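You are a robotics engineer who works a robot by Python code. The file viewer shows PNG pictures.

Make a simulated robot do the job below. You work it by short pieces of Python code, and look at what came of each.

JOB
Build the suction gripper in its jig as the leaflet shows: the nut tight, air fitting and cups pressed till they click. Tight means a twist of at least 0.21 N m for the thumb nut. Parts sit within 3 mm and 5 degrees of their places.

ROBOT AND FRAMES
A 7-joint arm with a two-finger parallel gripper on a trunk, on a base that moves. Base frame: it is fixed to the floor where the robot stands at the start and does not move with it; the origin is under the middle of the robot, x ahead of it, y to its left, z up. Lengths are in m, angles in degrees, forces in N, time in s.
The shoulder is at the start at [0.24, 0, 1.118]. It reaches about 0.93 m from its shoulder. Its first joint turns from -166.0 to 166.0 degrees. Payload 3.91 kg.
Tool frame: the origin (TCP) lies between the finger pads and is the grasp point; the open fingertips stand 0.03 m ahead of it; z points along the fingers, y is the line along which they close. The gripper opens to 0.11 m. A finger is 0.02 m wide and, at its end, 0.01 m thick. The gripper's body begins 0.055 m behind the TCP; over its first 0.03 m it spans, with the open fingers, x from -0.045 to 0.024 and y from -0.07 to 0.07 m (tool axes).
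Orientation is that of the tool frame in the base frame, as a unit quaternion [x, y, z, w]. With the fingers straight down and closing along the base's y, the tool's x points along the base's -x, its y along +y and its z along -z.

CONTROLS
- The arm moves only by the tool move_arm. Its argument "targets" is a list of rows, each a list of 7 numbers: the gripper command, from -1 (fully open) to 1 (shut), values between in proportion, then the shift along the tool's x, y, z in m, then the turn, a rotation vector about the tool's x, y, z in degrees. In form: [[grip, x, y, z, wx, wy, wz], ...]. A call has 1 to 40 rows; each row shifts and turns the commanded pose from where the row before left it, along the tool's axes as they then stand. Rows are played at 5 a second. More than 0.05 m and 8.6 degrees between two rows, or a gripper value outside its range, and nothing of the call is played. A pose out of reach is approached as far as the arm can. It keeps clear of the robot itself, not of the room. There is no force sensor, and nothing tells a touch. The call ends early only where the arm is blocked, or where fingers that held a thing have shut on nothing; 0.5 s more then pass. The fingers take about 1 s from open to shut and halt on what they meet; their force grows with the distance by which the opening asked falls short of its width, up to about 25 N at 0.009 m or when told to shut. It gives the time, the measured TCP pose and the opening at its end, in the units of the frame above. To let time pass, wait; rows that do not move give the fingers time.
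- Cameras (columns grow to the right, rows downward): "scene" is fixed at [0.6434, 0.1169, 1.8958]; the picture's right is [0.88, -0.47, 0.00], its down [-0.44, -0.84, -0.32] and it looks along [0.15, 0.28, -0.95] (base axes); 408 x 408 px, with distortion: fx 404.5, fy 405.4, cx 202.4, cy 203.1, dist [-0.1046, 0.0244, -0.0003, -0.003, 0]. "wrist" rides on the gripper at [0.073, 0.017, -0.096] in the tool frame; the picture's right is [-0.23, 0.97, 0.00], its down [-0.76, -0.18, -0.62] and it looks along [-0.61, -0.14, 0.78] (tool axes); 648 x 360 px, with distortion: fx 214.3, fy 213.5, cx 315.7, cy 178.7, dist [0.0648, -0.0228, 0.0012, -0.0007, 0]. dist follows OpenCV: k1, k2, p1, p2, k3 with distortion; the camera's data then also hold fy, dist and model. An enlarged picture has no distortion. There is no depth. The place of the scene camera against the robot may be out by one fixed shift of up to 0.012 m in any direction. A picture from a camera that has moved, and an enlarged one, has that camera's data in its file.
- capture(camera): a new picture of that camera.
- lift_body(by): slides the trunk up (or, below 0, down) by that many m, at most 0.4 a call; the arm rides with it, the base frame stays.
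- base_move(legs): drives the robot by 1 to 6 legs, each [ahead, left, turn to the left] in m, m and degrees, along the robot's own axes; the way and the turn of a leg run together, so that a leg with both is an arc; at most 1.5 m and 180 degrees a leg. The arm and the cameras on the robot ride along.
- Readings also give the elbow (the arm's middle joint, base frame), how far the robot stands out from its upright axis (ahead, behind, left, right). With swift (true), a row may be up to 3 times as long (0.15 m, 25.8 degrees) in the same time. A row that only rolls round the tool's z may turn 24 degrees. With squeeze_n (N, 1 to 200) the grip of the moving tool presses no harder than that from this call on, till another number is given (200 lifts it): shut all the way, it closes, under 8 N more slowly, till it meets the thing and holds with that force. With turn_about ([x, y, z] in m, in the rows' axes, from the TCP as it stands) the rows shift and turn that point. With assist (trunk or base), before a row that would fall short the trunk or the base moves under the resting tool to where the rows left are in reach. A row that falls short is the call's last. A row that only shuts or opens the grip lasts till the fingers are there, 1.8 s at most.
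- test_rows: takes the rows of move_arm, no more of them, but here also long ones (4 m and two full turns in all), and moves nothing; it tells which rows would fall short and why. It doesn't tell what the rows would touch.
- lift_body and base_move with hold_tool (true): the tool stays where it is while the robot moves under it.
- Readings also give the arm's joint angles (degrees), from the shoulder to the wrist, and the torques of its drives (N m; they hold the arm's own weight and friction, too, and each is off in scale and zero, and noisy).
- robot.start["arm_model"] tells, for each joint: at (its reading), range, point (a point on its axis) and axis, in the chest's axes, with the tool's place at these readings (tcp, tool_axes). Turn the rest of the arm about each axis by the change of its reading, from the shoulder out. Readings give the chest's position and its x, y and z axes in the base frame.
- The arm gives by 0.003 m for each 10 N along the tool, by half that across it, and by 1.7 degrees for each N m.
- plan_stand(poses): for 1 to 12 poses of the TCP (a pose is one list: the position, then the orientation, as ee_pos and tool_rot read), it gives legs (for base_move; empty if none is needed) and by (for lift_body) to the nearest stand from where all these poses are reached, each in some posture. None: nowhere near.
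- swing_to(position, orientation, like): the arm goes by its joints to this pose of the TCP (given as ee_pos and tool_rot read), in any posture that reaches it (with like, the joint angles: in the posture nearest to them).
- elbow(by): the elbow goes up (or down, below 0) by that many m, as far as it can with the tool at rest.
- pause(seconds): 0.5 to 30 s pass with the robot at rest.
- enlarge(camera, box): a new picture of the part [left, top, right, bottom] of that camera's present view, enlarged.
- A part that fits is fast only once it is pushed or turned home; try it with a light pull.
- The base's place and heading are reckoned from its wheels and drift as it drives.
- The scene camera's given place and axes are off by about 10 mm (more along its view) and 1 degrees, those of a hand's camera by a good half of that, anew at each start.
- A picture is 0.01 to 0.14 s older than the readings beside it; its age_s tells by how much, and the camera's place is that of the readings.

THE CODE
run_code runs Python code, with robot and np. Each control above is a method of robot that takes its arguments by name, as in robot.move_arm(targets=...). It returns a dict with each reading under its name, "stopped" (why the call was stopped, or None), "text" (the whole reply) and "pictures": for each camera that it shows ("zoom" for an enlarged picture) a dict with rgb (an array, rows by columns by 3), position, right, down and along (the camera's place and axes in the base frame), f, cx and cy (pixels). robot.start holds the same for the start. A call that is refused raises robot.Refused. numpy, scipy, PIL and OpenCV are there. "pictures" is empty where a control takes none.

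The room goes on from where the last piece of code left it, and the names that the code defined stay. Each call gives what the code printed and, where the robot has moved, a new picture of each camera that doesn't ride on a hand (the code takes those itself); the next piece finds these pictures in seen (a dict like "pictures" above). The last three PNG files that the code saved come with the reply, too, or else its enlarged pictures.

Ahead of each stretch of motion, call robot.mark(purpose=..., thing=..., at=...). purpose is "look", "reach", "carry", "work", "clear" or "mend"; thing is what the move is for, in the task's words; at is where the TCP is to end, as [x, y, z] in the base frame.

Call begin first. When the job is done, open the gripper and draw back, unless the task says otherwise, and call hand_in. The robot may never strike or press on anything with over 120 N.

Request:
begin()

```text
The code runs in /workdir/runs/start0.
time_s: 0.0
ee_pos: [0.5559, 0.004, 1.2003]
tool_rot: [0.0, 1.0, 0.001, 0.0]
gripper_width: 0.1098
joint angles: [-66.6, 109.6, 51.6, 118.9, 52.1, 110.5, 113.8]
joint torques: [-0.57, 12.08, -6.56, -3.79, 0.0, -0.05, -0.03]
elbow: [0.3953, 0.2959, 1.2595]
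trunk travel left (down, up): [-0.633, 0.05]
robot x, y, heading: [-0.002, -0.0024, -0.1]
stands out: [0.603, 0.34, 0.358, 0.34]
chest position: [0.1401, -0.0007, 1.1174]
chest axes: [[1.0, 0.0, 0.0], [0.0, 1.0, 0.0], [0.0, 0.0, 1.0]]
at 0 s; pictures: scene
```

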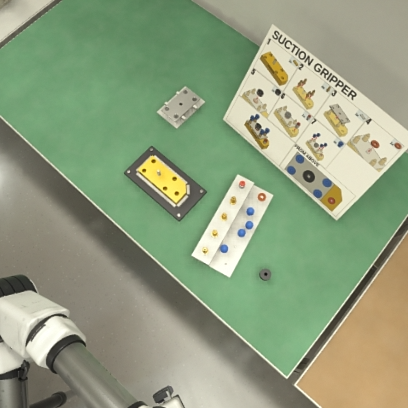

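```python
from PIL import Image
import cv2
print(robot.start.keys())
print(robot.start['arm_model'])
def save(p,name):
    Image.fromarray(p['rgb']).save(name)
r=robot.enlarge(camera='scene',box=[215,15,408,225]); p=r['pictures']['zoom']; print({k:v for k,v in p.items() if k!='rgb'},p['rgb'].shape); save(p,'a.png')
r=robot.enlarge(camera='scene',box=[115,135,215,235]); save(r['pictures']['zoom'],'b.png')
r=robot.enlarge(camera='scene',box=[180,170,295,285]); save(r['pictures']['zoom'],'c.png')
```

```text
dict_keys(['stopped', 'text', 'time_s', 'ee_pos', 'tool_rot', 'gripper_width', 'joint angles', 'joint torques', 'elbow', 'trunk travel left (down, up)', 'robot x, y, heading', 'stands out', 'chest position', 'chest axes', 'pictures', 'arm_model'])
{'at': [-66.65, 109.58, 51.64, 118.88, 52.06, 110.51, 113.8], 'range': [[-164.0, 164.0], [-66.0, 124.0], [-147.0, 147.0], [2.0, 147.0], [-164.0, 164.0], [-115.0, 115.0], [-172.0, 172.0]], 'point': [[0.1, 0.0, 0.1], [0.1, 0.0, 0.0], [0.1403, 0.0934, 0.0362], [0.2569, 0.2937, 0.1413], [0.3229, 0.2131, 0.2019], [0.4153, 0.0033, 0.2877], [0.4153, 0.0033, 0.2177]], 'axis': [[0.0, 0.0, -1.0], [0.9181, -0.3964, 0.0], [0.3735, 0.865, 0.3351], [0.674, -0.0048, -0.7387], [0.3778, -0.8571, 0.3502], [0.9151, 0.4033, 0.0], [-0.0001, 0.0001, -1.0]], 'slides': [False, False, False, False, False, False, False], 'tcp': [0.4153, 0.0033, 0.0827], 'tool_axes': [[-1.0, 0.0002, 0.0001], [0.0002, 1.0, 0.0001], [-0.0001, 0.0001, -1.0]]}
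{'position': array([0.6434, 0.1169, 1.8958]), 'right': array([ 0.8833, -0.4687,  0.    ]), 'down': array([-0.4441, -0.8369, -0.3198]), 'along': array([ 0.1499,  0.2825, -0.9475]), 'f': 749.0, 'cx': 2.3, 'cy': 366.1, 'age_s': 0.029} (408, 408, 3)
at 0 s; pictures: a.png, b.png, c.png
```

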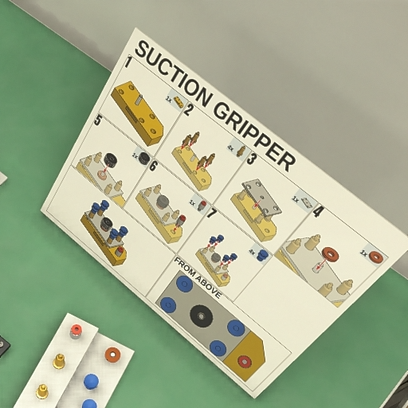

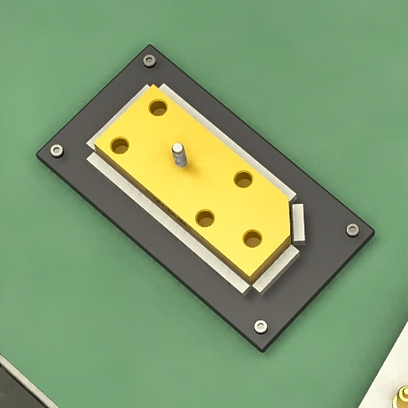

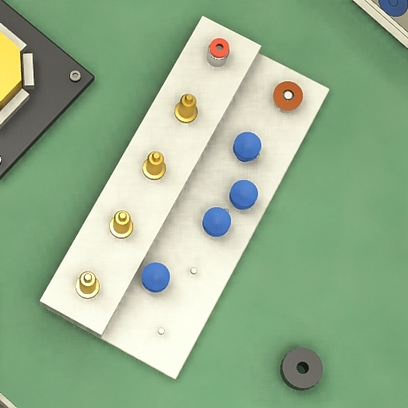

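```python
def zoom(box,cam='scene'):
    return robot.enlarge(camera=cam,box=box)['pictures']['zoom']
def mosaic(ims,name,cols=2,scale=1.5):
    ims=[cv2.resize(i,None,fx=scale,fy=scale,interpolation=cv2.INTER_CUBIC) for i in ims]
    while len(ims)%cols: ims.append(np.zeros_like(ims[0]))
    rows=[np.hstack(ims[i:i+cols]) for i in range(0,len(ims),cols)]
    Image.fromarray(np.vstack(rows)).save(name)
def bx(cx,cy,s): return [int(cx-s/2),int(cy-s/2),int(cx+s/2),int(cy+s/2)]
ps=[zoom(bx(*c,60)) for c in [(277,66),(306,91),(339,117),(374,148),(257,98),(287,120),(318,146),(257,132)]]
mosaic([p['rgb'] for p in ps[:4]],'a.png')
mosaic([p['rgb'] for p in ps[4:]],'b.png')
ps2=[zoom(bx(314,183,80)),zoom(bx(181,107,60))]
mosaic([p['rgb'] for p in ps2],'c.png')
```

```text
at 0 s; pictures: a.png, b.png, c.png
```

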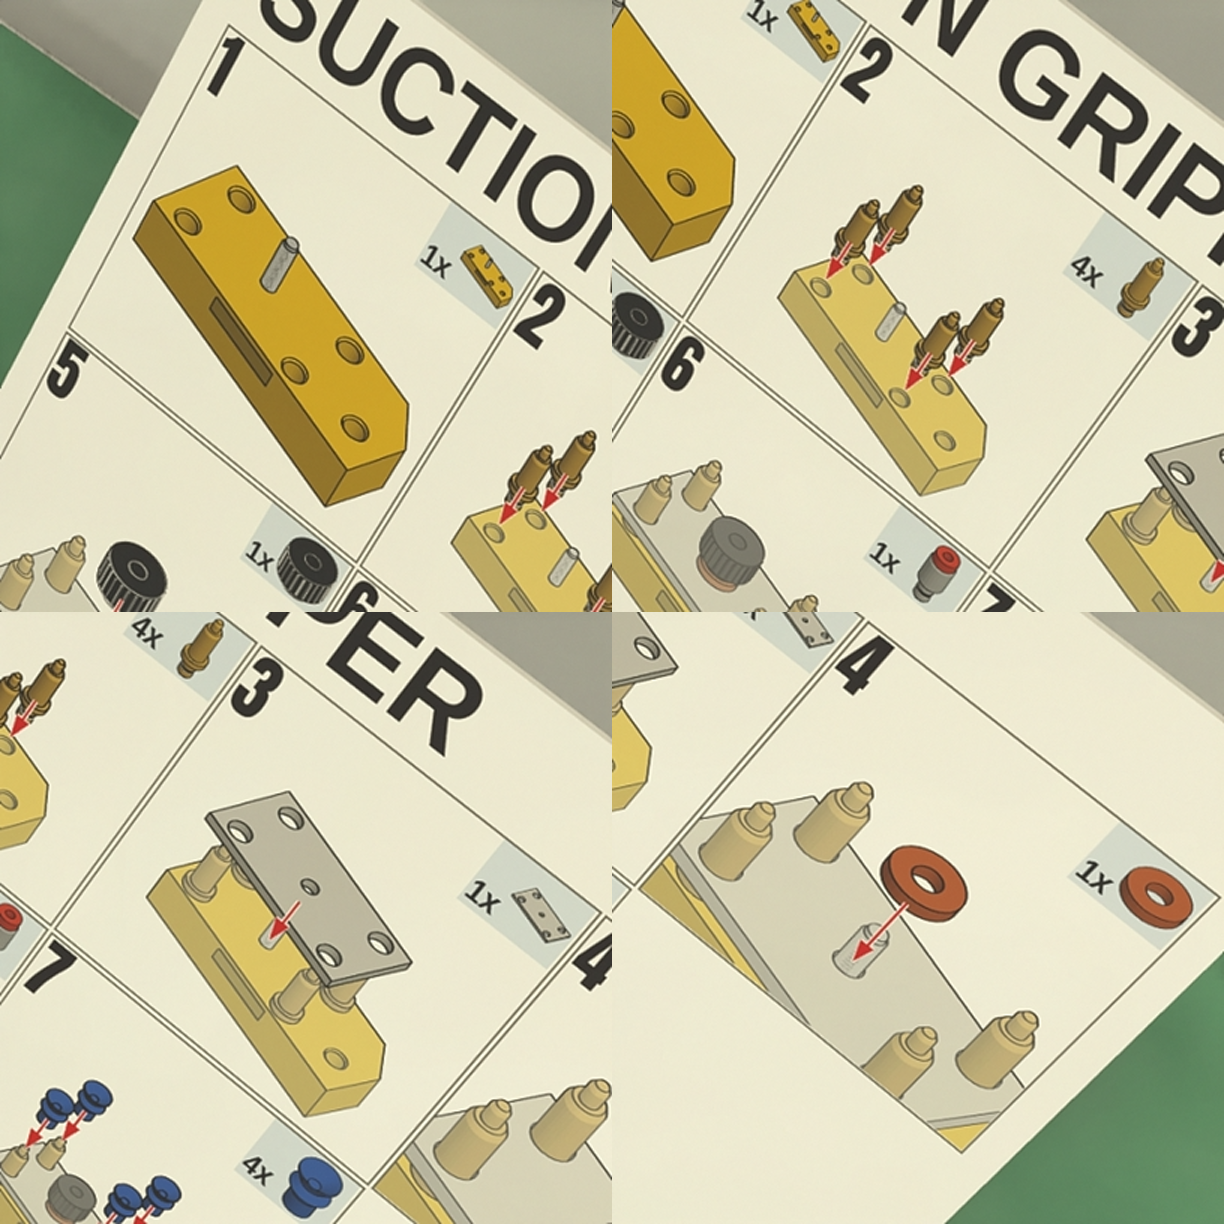

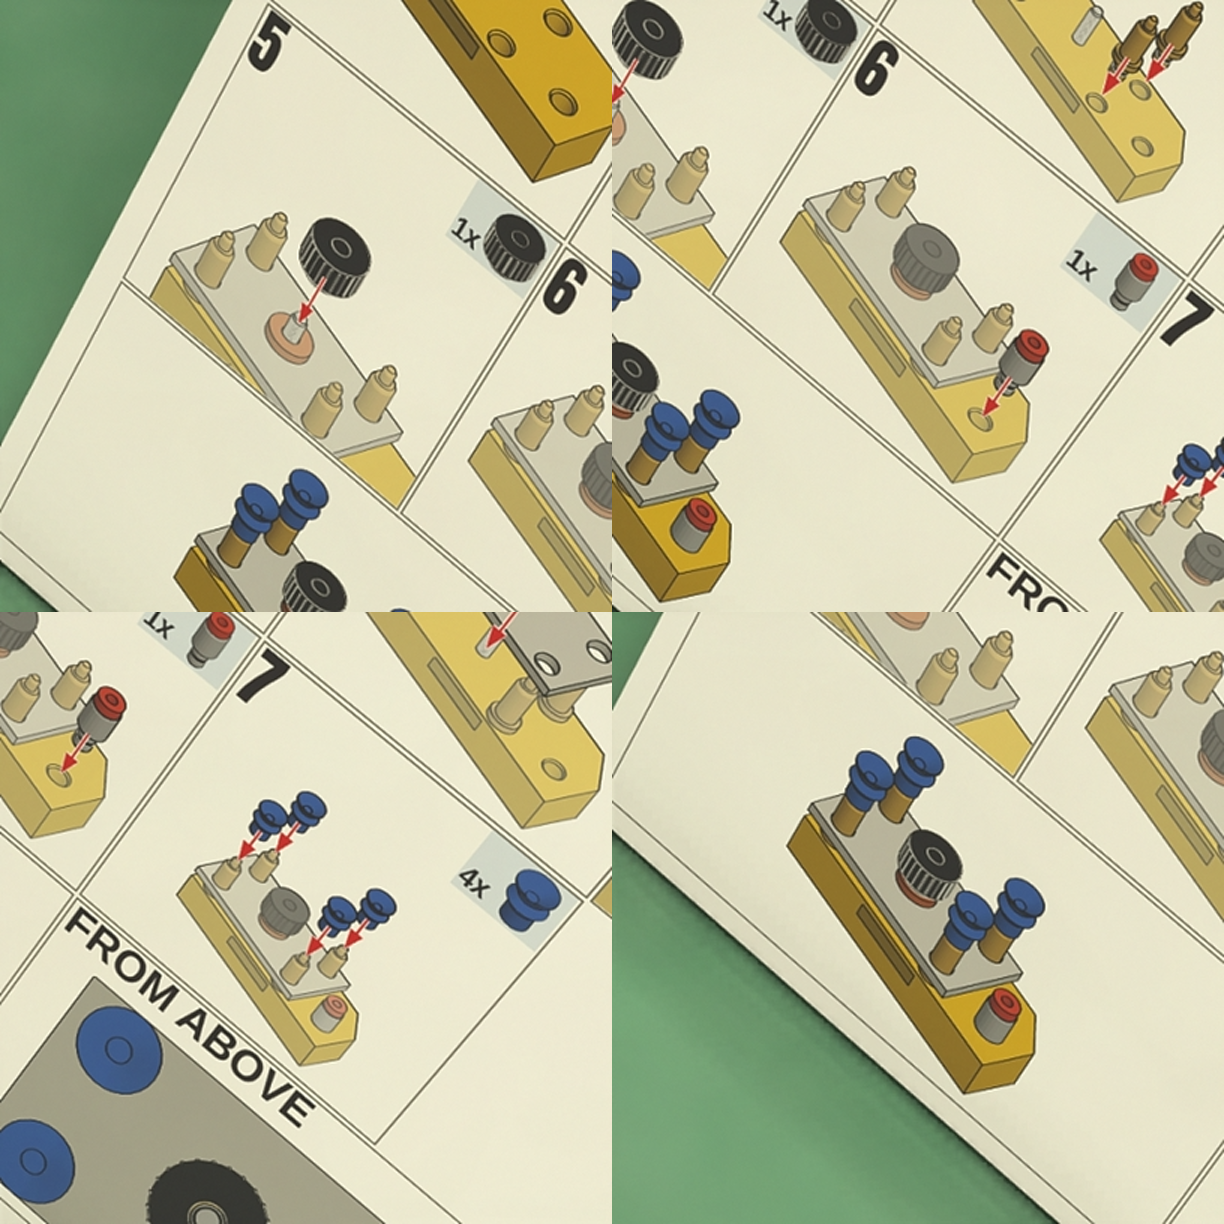

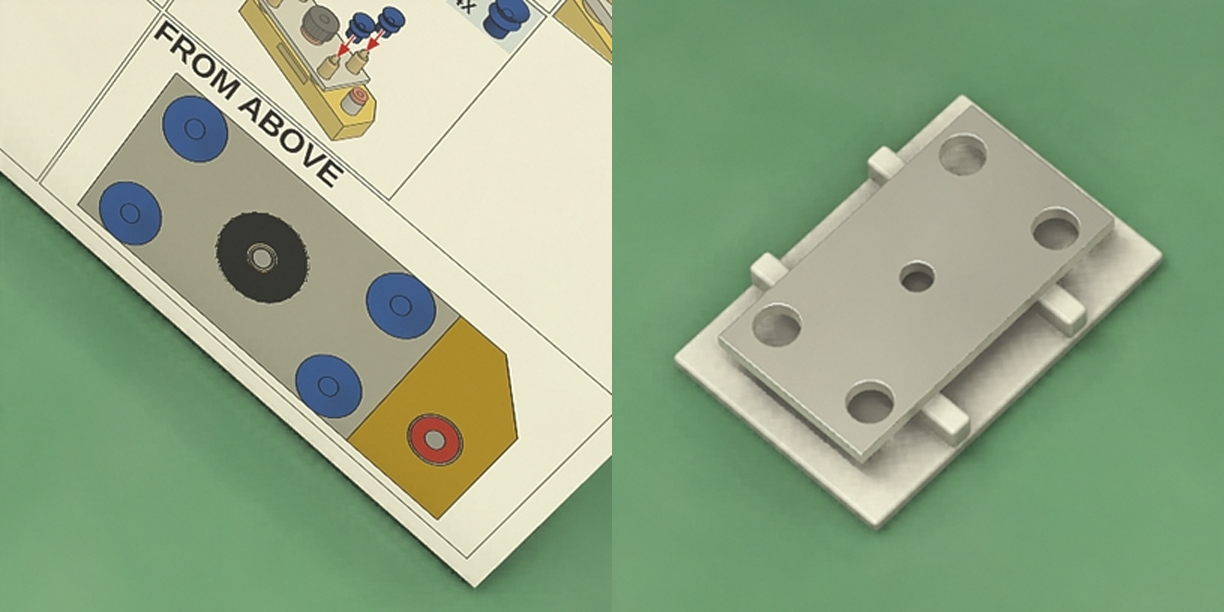

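```python
r=robot.capture(camera='wrist'); p=r['pictures']['wrist']; print({k:v for k,v in p.items() if k!='rgb'}); 
W0=p
Image.fromarray(cv2.resize(p['rgb'],None,fx=2,fy=2,interpolation=cv2.INTER_CUBIC)).save('a.png')
r=robot.capture(camera='scene'); p=r['pictures']['scene']; print({k:v for k,v in p.items() if k!='rgb'}); S0=p
Image.fromarray(cv2.resize(p['rgb'],None,fx=2.5,fy=2.5,interpolation=cv2.INTER_CUBIC)).save('b.png')
print(r['text'])
```

```text
{'position': array([0.4824, 0.0201, 1.2943]), 'right': array([ 2.285e-01,  9.735e-01, -3.000e-04]), 'down': array([ 0.7613, -0.1784,  0.6233]), 'along': array([ 0.6067, -0.1426, -0.782 ]), 'f': 214.3, 'cx': 315.7, 'cy': 178.7, 'fy': 213.5, 'dist': array([ 0.0648, -0.0228,  0.0012, -0.0007,  0.    ]), 'model': 'radial', 'age_s': 0.046}
{'position': array([0.6434, 0.1169, 1.8958]), 'right': array([ 0.8833, -0.4687,  0.    ]), 'down': array([-0.4441, -0.8369, -0.3198]), 'along': array([ 0.1499,  0.2825, -0.9475]), 'f': 404.5, 'cx': 202.4, 'cy': 203.1, 'fy': 405.4, 'dist': array([-0.1046,  0.0244, -0.0003, -0.003 ,  0.    ]), 'model': 'radial', 'age_s': 0.029}
taken
at 0 s; pictures: a.png, b.png
```

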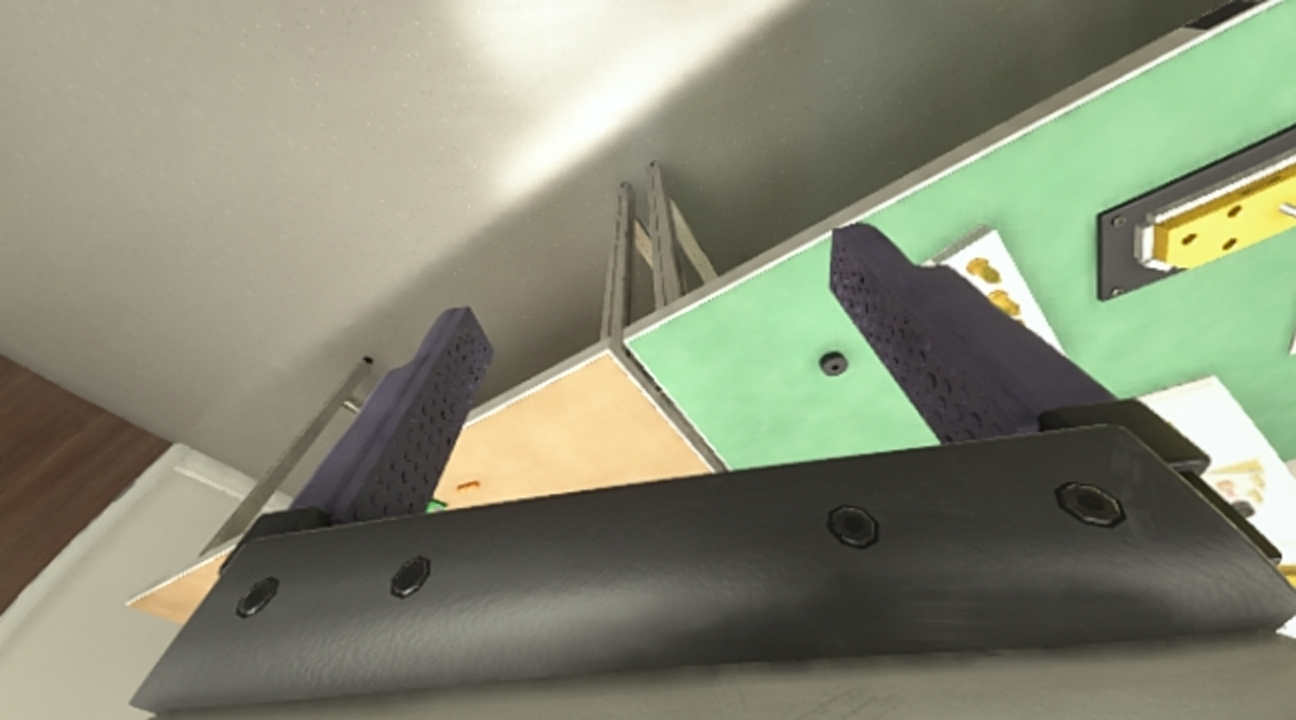

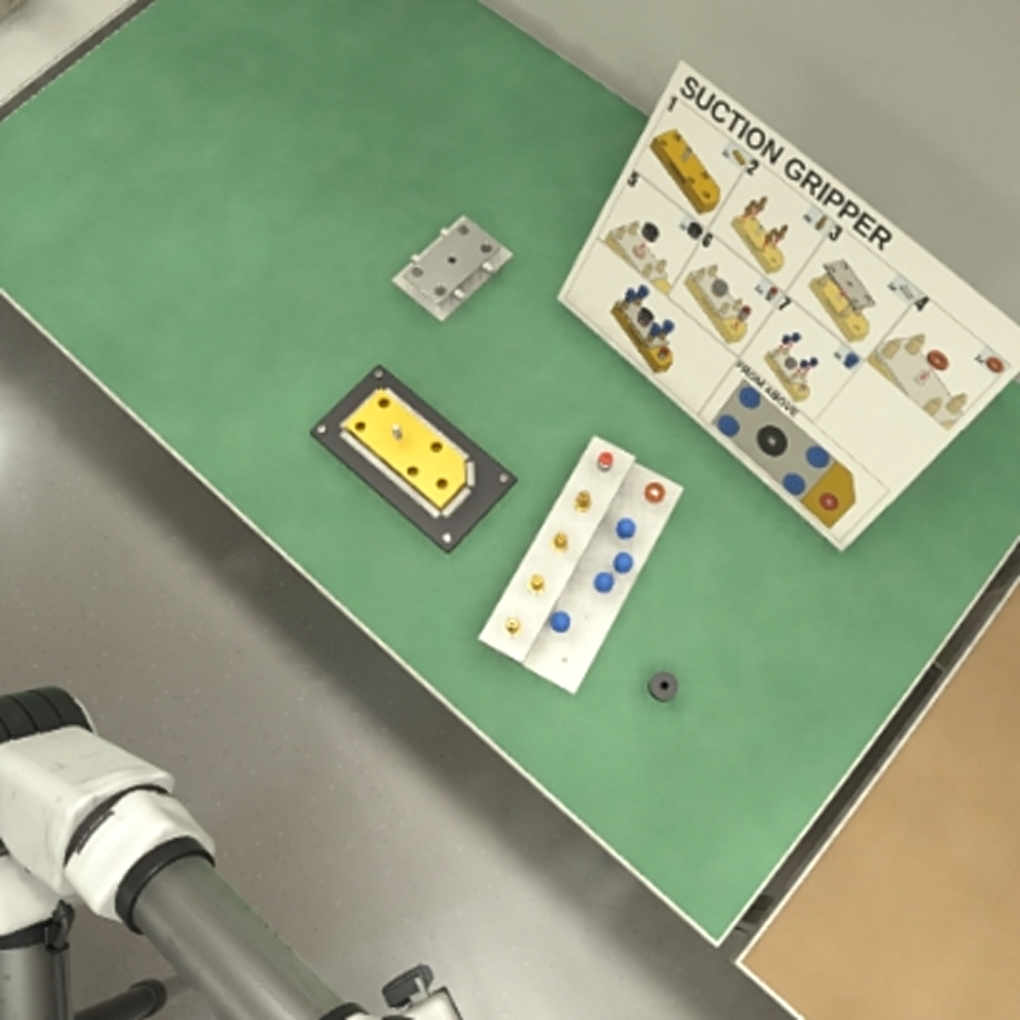

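```python
from scipy.spatial.transform import Rotation as Rot
from scipy.optimize import least_squares
np.set_printoptions(precision=4,suppress=True,linewidth=160)
def norm_pt(p,uv):
    uv=np.asarray(uv,float)
    if 'dist' in p:
        K=np.array([[p['f'],0,p['cx']],[0,p['fy'],p['cy']],[0,0,1]])
        return cv2.undistortPoints(uv.reshape(-1,1,2),K,np.array(p['dist'])).reshape(uv.shape)
    return (uv-[p['cx'],p['cy']])/p['f']
def ray(p,uv):
    x,y=norm_pt(p,uv); d=x*p['right']+y*p['down']+p['along']; return np.array(p['position']),d/np.linalg.norm(d)
def tri(rays):
    A=np.zeros((3,3));b=np.zeros(3)
    for o,d in rays:
        M=np.eye(3)-np.outer(d,d);A+=M;b+=M@o
    X=np.linalg.solve(A,b)
    return X,[float(np.linalg.norm(np.cross(X-o,d))) for o,d in rays]
def onz(p,uv,z):
    o,d=ray(p,uv); return o+d*(z-o[2])/d[2]
for n,a,b in [('nut',(833,363),(663,685)),('corner',(626,341),(717,944)),('hole5',(1189,240),(441,483)),('jigc',(1099,214),(449,552)),('jigc2',(1099,300),(517,479))]:
    print(n,tri([ray(W0,(np.array(a)+.5)/2-.5),ray(S0,(np.array(b)+.5)/2.5-.5)]))
zs=[zoom([540,50,648,158],'wrist'),zoom([440,90,548,198],'wrist')]
for z in zs: print({k:v for k,v in z.items() if k!='rgb'},z['rgb'].shape)
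mosaic([z['rgb'] for z in zs],'a.png')
```

```text
nut (array([0.8526, 0.1785, 0.8962]), [0.0009758890372909446, 0.000975889037291012])
corner (array([ 0.777 , -0.0569,  0.8799]), [0.0005153595198474137, 0.0005153595198473963])
hole5 (array([0.7524, 0.4625, 0.9207]), [0.0018247213191011488, 0.0018247213191010456])
jigc (array([0.7275, 0.4026, 0.891 ]), [9.597032767924122e-05, 9.597032767917125e-05])
jigc2 (array([0.8279, 0.4389, 0.8929]), [0.001284003234562136, 0.0012840032345621452])
{'position': array([0.4824, 0.0201, 1.2943]), 'right': array([ 0.2285,  0.9735, -0.0003]), 'down': array([ 0.7613, -0.1784,  0.6233]), 'along': array([ 0.6067, -0.1426, -0.782 ]), 'f': 702.2, 'cx': -573.7, 'cy': 425.4, 'age_s': 0.046} (359, 648, 3)
{'position': array([0.4824, 0.0201, 1.2943]), 'right': array([ 0.2285,  0.9735, -0.0003]), 'down': array([ 0.7613, -0.1784,  0.6233]), 'along': array([ 0.6067, -0.1426, -0.782 ]), 'f': 726.1, 'cx': -259.7, 'cy': 294.9, 'age_s': 0.046} (359, 648, 3)
at 0 s; pictures: a.png
```

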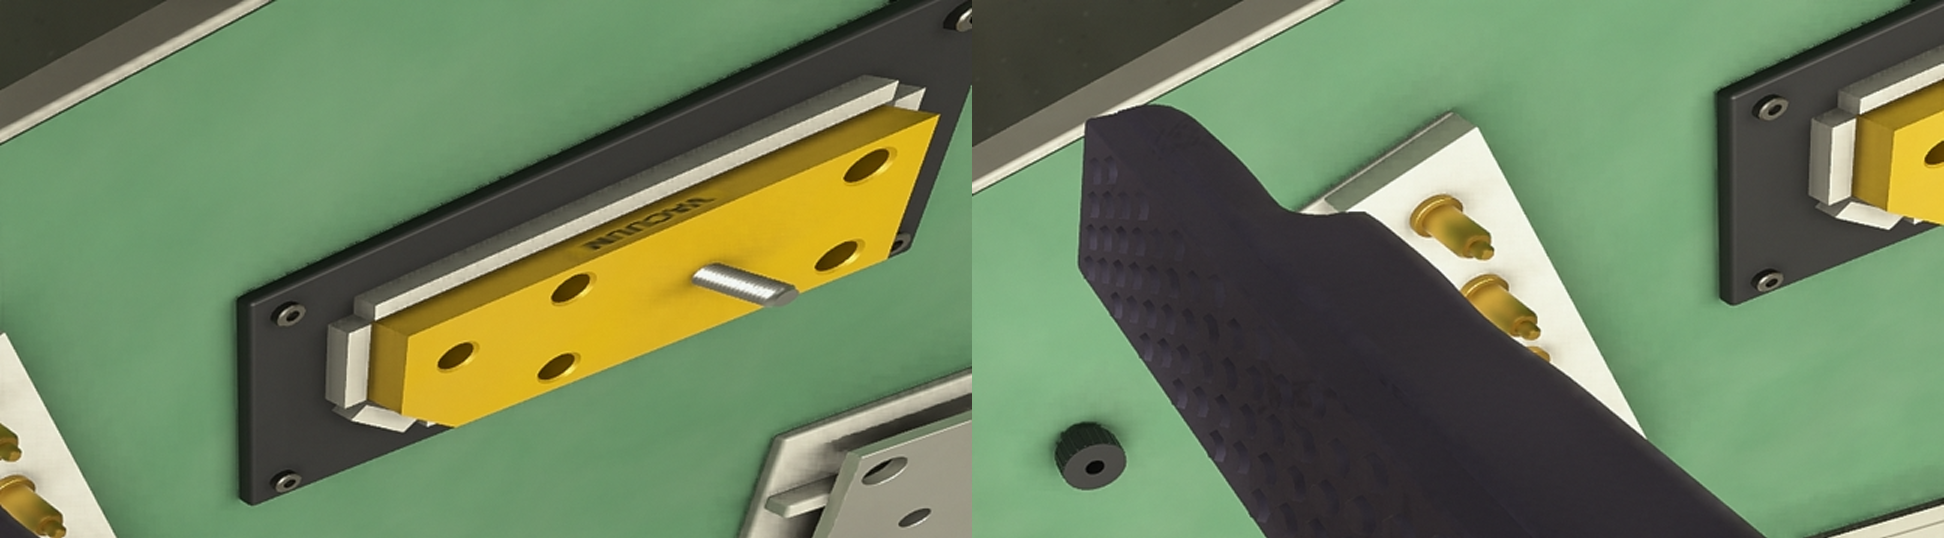

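```python
def s25(a): return (np.array(a)+.5)/2.5-.5
for n,a,z in [('edge1',(717,944),.88),('edge2',(0,292),.88),('hA',(360,426),.917),('hB',(383,402),.917),('hC',(412,470),.917),('hD',(436,446),.917),('h5',(441,483),.917),('plate',(451,260),.90),('p1',(417,272),.90),('p2',(440,290),.90),('p3',(463,230),.90),('p4',(485,248),.90),
 ('s1',(512,624),.93),('s2',(537,580),.93),('s3',(561,538),.93),('s4',(584,497),.93),('fit',(605,459),.92),('wash',(654,492),.89),('c1',(560,621),.9),('c2',(603,582),.9),('c3',(622,562),.9),('c4',(625,527),.9),('nut',(663,685),.896),('leaf1',(559,297),.88),('leaf2',(842,549),.88)]:
    print(n,onz(S0,s25(a),z))
```

```text
edge1 [ 0.777  -0.0574  0.88  ]
edge2 [0.404  0.9357 0.88  ]
hA [0.7048 0.5618 0.917 ]
hB [0.7381 0.5754 0.917 ]
hC [0.7313 0.4918 0.917 ]
hD [0.7652 0.504  0.917 ]
h5 [0.7514 0.4649 0.917 ]
plate [0.8849 0.7071 0.9   ]
p1 [0.8436 0.7112 0.9   ]
p2 [0.8562 0.6779 0.9   ]
p3 [0.9153 0.7366 0.9   ]
p4 [0.9265 0.7031 0.9   ]
s1 [0.7453 0.298  0.93  ]
s2 [0.7878 0.3253 0.93  ]
s3 [0.8295 0.352  0.93  ]
s4 [0.8711 0.379  0.93  ]
fit [0.9132 0.4078 0.92  ]
wash [0.9489 0.3599 0.89  ]
c1 [0.7925 0.2837 0.9   ]
c2 [0.8505 0.2984 0.9   ]
c3 [0.8781 0.3076 0.9   ]
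c4 [0.8996 0.3386 0.9   ]
nut [0.8522 0.1794 0.896 ]
leaf1 [0.9769 0.6172 0.88  ]
leaf2 [1.0972 0.213  0.88  ]
at 0 s; pictures: none, as the robot has not moved
```

```python
AM=robot.start['arm_model']
def fk(q):
    R=np.eye(3);t=np.zeros(3);pts=[]
    for i in range(7):
        a=np.array(AM['axis'][i]);a=a/np.linalg.norm(a);p0=np.array(AM['point'][i])
        pts.append(R@p0+t)
        Ri=Rot.from_rotvec(a*np.radians(q[i]-AM['at'][i])).as_matrix()
        t=R@(p0-Ri@p0)+t;R=R@Ri
    return R@np.array(AM['tcp'])+t,R@np.array(AM['tool_axes']).T,pts
def Rdown(yaw): return Rot.from_euler('z',yaw,degrees=True).as_matrix()@np.diag([-1.,1,-1])
rng=np.array(AM['range'])
def ik(p,R,q0):
    def f(q):
        pp,RR,_=fk(q);return np.r_[(pp-p)*1000,Rot.from_matrix(RR@R.T).as_rotvec()*300,(q-q0)*0.01]
    s=least_squares(f,np.clip(q0,rng[:,0]+.1,rng[:,1]-.1),bounds=(rng[:,0],rng[:,1]));return s.x,np.abs(s.fun[:6]).max()
H=20.6
def Rz(a): return Rot.from_euler('z',a,degrees=True).as_matrix()
work={'s1':([.745,.298,.94],25),'jig':([.735,.533,.95],20),'s4':([.871,.379,.94],25),'plate':([.885,.707,.925],20),'plate2':([.885,.707,.925],-70),'wash':([.949,.36,.915],25),'nut':([.852,.179,.915],20)}
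for u,v in [(0.2,0.13),(0.25,0.15)]:
    b=Rz(H)@[u,v,0];ch=b+Rz(H)@[.14,0,1.1174];print('base',b)
    for n,(p,yaw) in work.items():
        q,e=ik(Rz(-H)@(np.array(p)-ch),Rdown(yaw-H),np.array(AM['at']));print(n,q.round(),round(e,2),(Rz(H)@fk(q)[2][3]+ch).round(2))
SZ={}
for n,c in {'jigL':(148,168),'jigR':(180,197),'plate':(181,107),'trayA':(218,248),'trayB':(246,203),'nut':(260,268)}.items():
    SZ[n]=zoom(bx(*c,68))
mosaic([SZ[k]['rgb'] for k in SZ],'a.png',cols=3,scale=1.5)
print([SZ[k]['f'] for k in SZ])
```

```text
base [0.1415 0.1921 0.    ]
s1 [-47.  92.  87. 128.  86.  91.  94.] 0.0 [0.54 0.59 1.13]
jig [-71.  92.  85. 114.  87.  94. 138.] 0.0 [0.39 0.64 1.13]
s4 [-41.  92.  88. 100.  88.  92. 116.] 0.0 [0.57 0.58 1.13]
plate [-46.  91.  89.  55.  90.  91. 172.] 1.43 [0.54 0.59 1.12]
plate2 [-48. 124. 147. 102. 132.   9. 172.] 193.13 [0.5  0.56 1.29]
wash [-29.  90.  90.  82.  90.  90. 122.] 0.0 [0.63 0.53 1.12]
nut [-20.  90.  90. 105.  90.  90.  96.] 0.0 [0.66 0.49 1.12]
base [0.1812 0.2284 0.    ]
s1 [-45.  93.  86. 135.  85.  91.  85.] 0.0 [0.59 0.62 1.14]
jig [-75.  91.  85. 124.  86.  94. 131.] 0.0 [0.4  0.67 1.13]
s4 [-43.  92.  87. 110.  87.  92. 108.] 0.0 [0.6  0.62 1.13]
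plate [-55.  91.  89.  73.  90.  91. 163.] 0.0 [0.53 0.65 1.12]
plate2 [-48. 124. 147. 107. 131.  12. 172.] 173.61 [0.54 0.6  1.29]
wash [-31.  90.  90.  93.  90.  90. 113.] 0.0 [0.66 0.57 1.12]
nut [-18.  90.  90. 111.  90.  90.  88.] 0.0 [0.71 0.51 1.12]
[2407.8, 2423.0, 2384.0, 2413.9, 2407.8, 2381.1]
at 0 s; pictures: a.png
```

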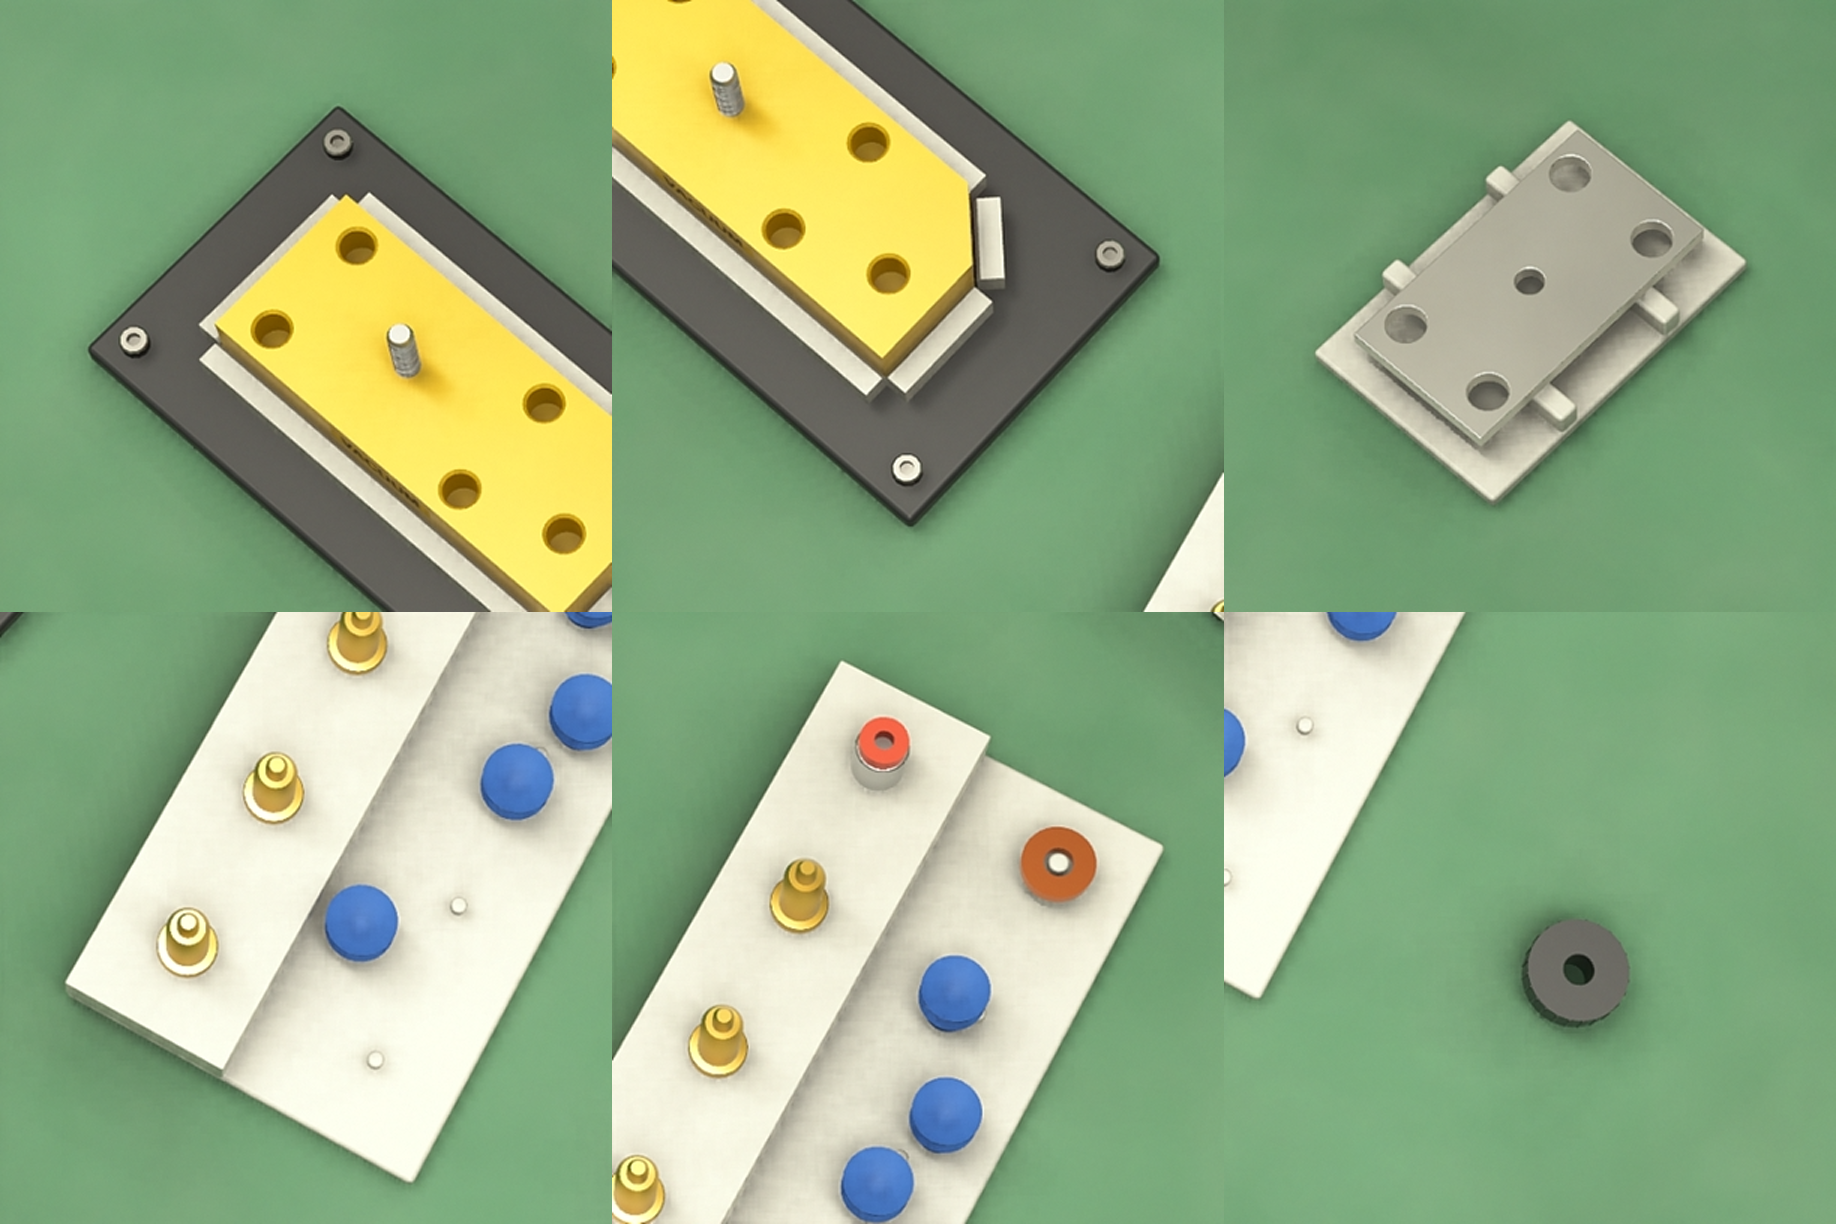

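```python
b=Rz(H)@[0.25,0.17,0]
al=Rz(-H/2)@b/np.sinc(np.radians(H/2)/np.pi)
robot.mark(purpose='reach',thing='first stem',at=list(b+Rz(H)@[0.556,0.004,1.2]))
r=robot.base_move(legs=[[float(al[0]),float(al[1]),H]]);print(r['text']);last=r
p=robot.capture(camera='wrist')['pictures']['wrist'];W1=p
print({k:v for k,v in p.items() if k!='rgb'})
Image.fromarray(cv2.resize(p['rgb'],None,fx=2,fy=2,interpolation=cv2.INTER_CUBIC)).save('a.png')
```

```text
time_s: 2.4
ee_pos: [0.6854, 0.4459, 1.2001]
tool_rot: [-0.18, 0.984, 0.001, -0.001]
gripper_width: 0.1098
joint angles: [-66.6, 109.6, 51.6, 118.9, 52.0, 110.5, 113.8]
joint torques: [-0.54, 12.31, -6.54, -3.59, 0.11, -0.04, -0.08]
elbow: [0.4347, 0.6617, 1.257]
trunk travel left (down, up): [-0.633, 0.049]
robot x, y, heading: [0.1687, 0.2524, 20.6]
stands out: [0.603, 0.34, 0.358, 0.34]
chest position: [0.2964, 0.2966, 1.1188]
chest axes: [[0.9362, 0.3514, 0.0005], [-0.3514, 0.9362, 0.0006], [-0.0002, -0.0007, 1.0]]
{'position': array([0.6111, 0.436 , 1.296 ]), 'right': array([-0.1291,  0.9916,  0.    ]), 'down': array([0.7762, 0.1011, 0.6223]), 'along': array([ 0.6172,  0.0804, -0.7828]), 'f': 214.3, 'cx': 315.7, 'cy': 178.7, 'fy': 213.5, 'dist': array([ 0.0648, -0.0228,  0.0012, -0.0007,  0.    ]), 'model': 'radial', 'age_s': 0.036}
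at 2 s; pictures: scene, a.png
```

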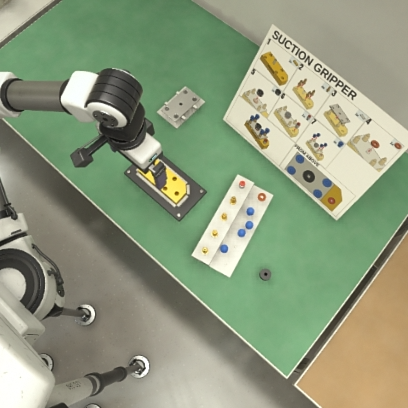

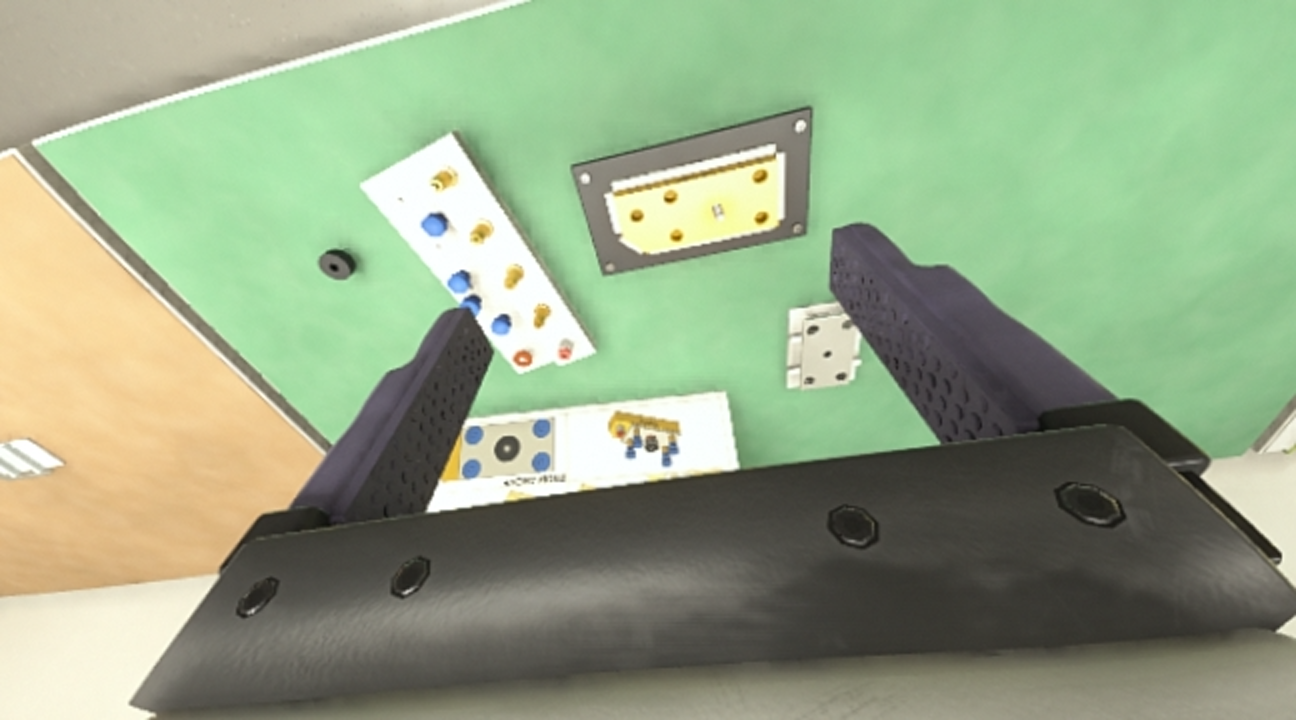

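```python
import time
F=1280.
def stitch(box,cam='wrist',f=None):
    tw,th=(108,60) if cam=='wrist' else (68,68)
    f=f or (F if cam=='wrist' else 2400.)
    l,t,r_,b_=box
    nx=max(1,int(np.ceil((r_-l-4)/(tw-4))));ny=max(1,int(np.ceil((b_-t-4)/(th-4))))
    tiles=[zoom([int(x),int(y),int(x)+tw,int(y)+th],cam) for y in np.linspace(t,max(t,b_-th),ny) for x in np.linspace(l,max(l,r_-tw),nx)]
    lo=np.min([norm_pt(p,[0,0]) for p in tiles],0);hi=np.max([norm_pt(p,[p['rgb'].shape[1]-1,p['rgb'].shape[0]-1]) for p in tiles],0)
    c=np.round(-lo*f);sz=np.round((hi-lo)*f).astype(int)+1
    acc=np.zeros((sz[1],sz[0],3),np.float32);ws=np.zeros((sz[1],sz[0]),np.float32)
    for p in tiles:
        s=f/p['f'];M=np.array([[s,0,c[0]-s*p['cx']],[0,s,c[1]-s*p['cy']]])
        h,w=p['rgb'].shape[:2]
        wt=np.minimum.outer(np.minimum(np.arange(h),np.arange(h)[::-1]),np.minimum(np.arange(w),np.arange(w)[::-1])).astype(np.float32)
        ww=cv2.warpAffine(wt,M,tuple(map(int,sz)))
        acc+=cv2.warpAffine(p['rgb'].astype(np.float32),M,tuple(map(int,sz)),flags=cv2.INTER_CUBIC,borderMode=cv2.BORDER_REPLICATE)*ww[...,None];ws+=ww
    out={k:np.array(tiles[-1][k]) for k in ['position','right','down','along']}
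    out.update(f=f,cx=c[0],cy=c[1],rgb=np.clip(acc/np.maximum(ws,1e-6)[...,None],0,255).astype(np.uint8),cam=cam)
    return out
V={}
t0=time.time()
V['w1']=stitch([150,45,460,205]);V['w1']['rd']=last
print(time.time()-t0,V['w1']['rgb'].shape,V['w1']['cx'],V['w1']['cy'])
save(V['w1'],'a.png')
print(last['ee_pos'],last['tool_rot'],last['joint angles'])
```

```text
4.255540370941162 (946, 1827, 3) 974.0 789.0
[0.6854, 0.4459, 1.2001] [-0.18, 0.984, 0.001, -0.001] [-66.6, 109.6, 51.6, 118.9, 52.0, 110.5, 113.8]
at 2 s; pictures: a.png
```

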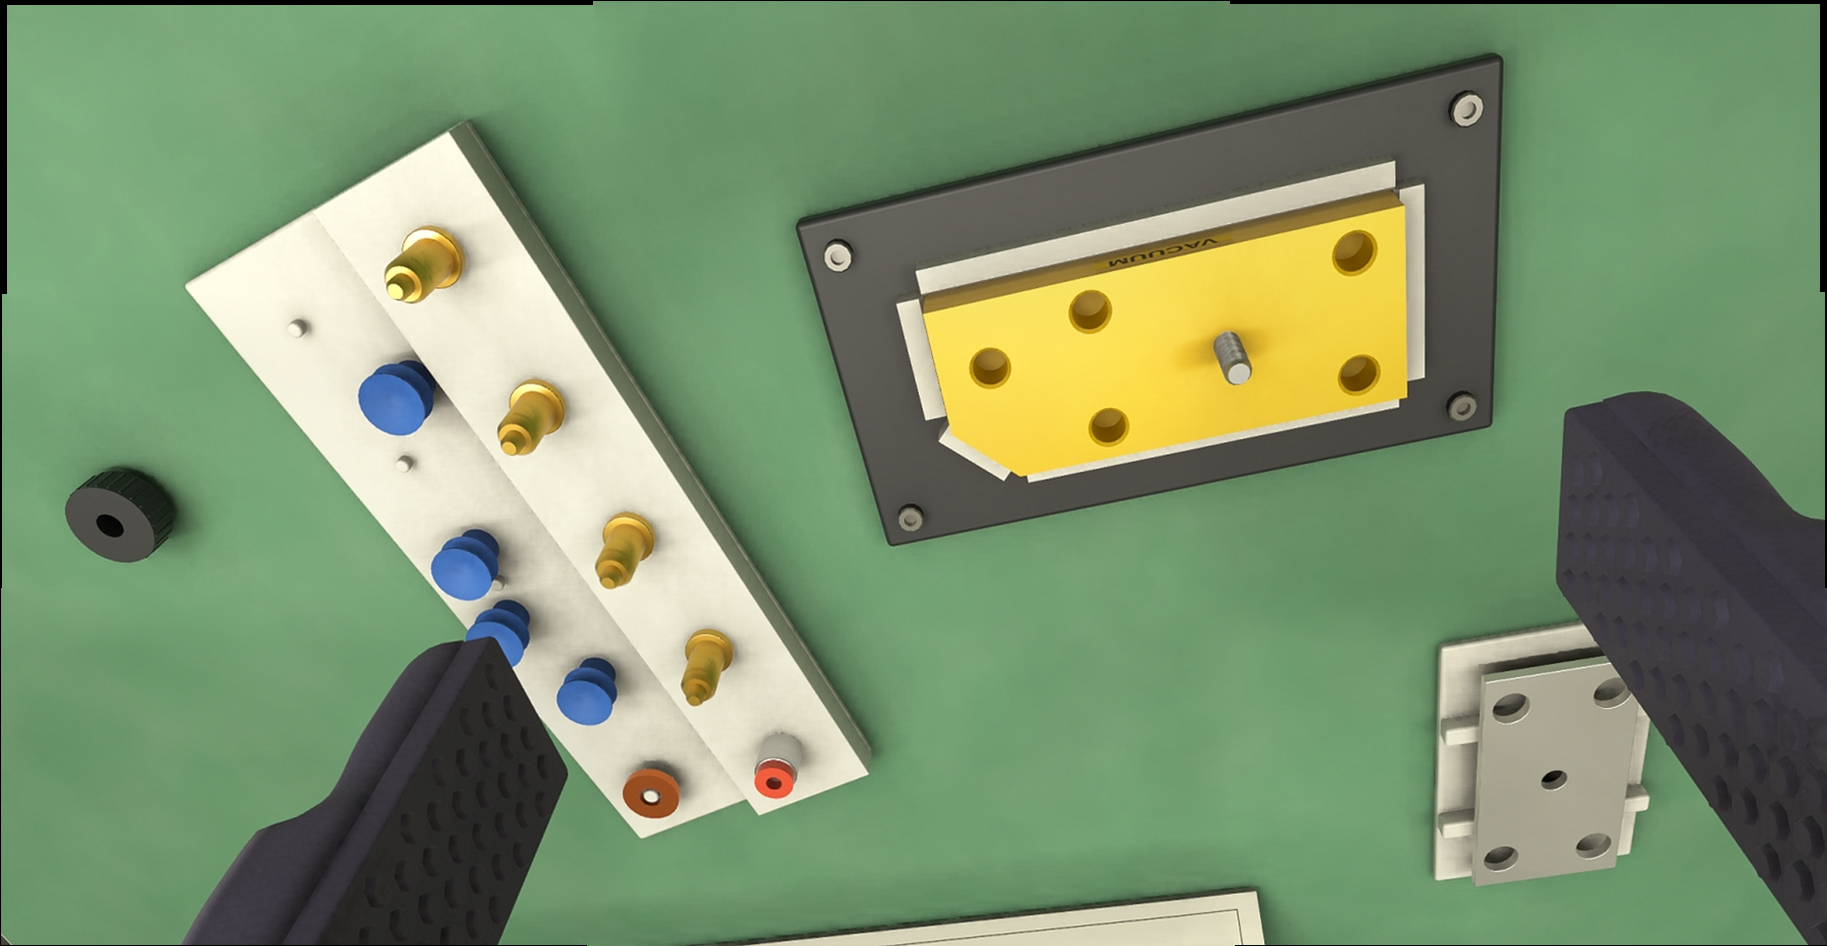

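```python
def merge(tiles,f,cam):
    lo=np.min([norm_pt(p,[0,0]) for p in tiles],0);hi=np.max([norm_pt(p,[p['rgb'].shape[1]-1,p['rgb'].shape[0]-1]) for p in tiles],0)
    c=np.round(-lo*f);sz=np.round((hi-lo)*f).astype(int)+1
    acc=np.zeros((sz[1],sz[0],3),np.float32);ws=np.zeros((sz[1],sz[0]),np.float32)
    for p in tiles:
        s=f/p['f'];M=np.array([[s,0,c[0]-s*p['cx']],[0,s,c[1]-s*p['cy']]])
        h,w=p['rgb'].shape[:2]
        wt=np.minimum.outer(np.minimum(np.arange(h),np.arange(h)[::-1]),np.minimum(np.arange(w),np.arange(w)[::-1])).astype(np.float32)
        ww=cv2.warpAffine(wt,M,tuple(map(int,sz)))
        acc+=cv2.warpAffine(p['rgb'].astype(np.float32),M,tuple(map(int,sz)),flags=cv2.INTER_CUBIC,borderMode=cv2.BORDER_REPLICATE)*ww[...,None];ws+=ww
    out={k:np.array(tiles[-1][k]) for k in ['position','right','down','along']}
    out.update(f=f,cx=c[0],cy=c[1],rgb=np.clip(acc/np.maximum(ws,1e-6)[...,None],0,255).astype(np.uint8),cam=cam)
    return out
V['s0']=merge(list(SZ.values())+[zoom(bx(215,205,68)),zoom(bx(255,235,68))],2400.,'scene')
save(V['s0'],'a.png');print(V['s0']['rgb'].shape)
V['f0']=stitch([170,100,500,265]);save(V['f0'],'b.png');print(V['f0']['cx'],V['f0']['cy'])
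```

```text
(1373, 1079, 3)
859.0 468.0
at 2 s; pictures: a.png, b.png
```

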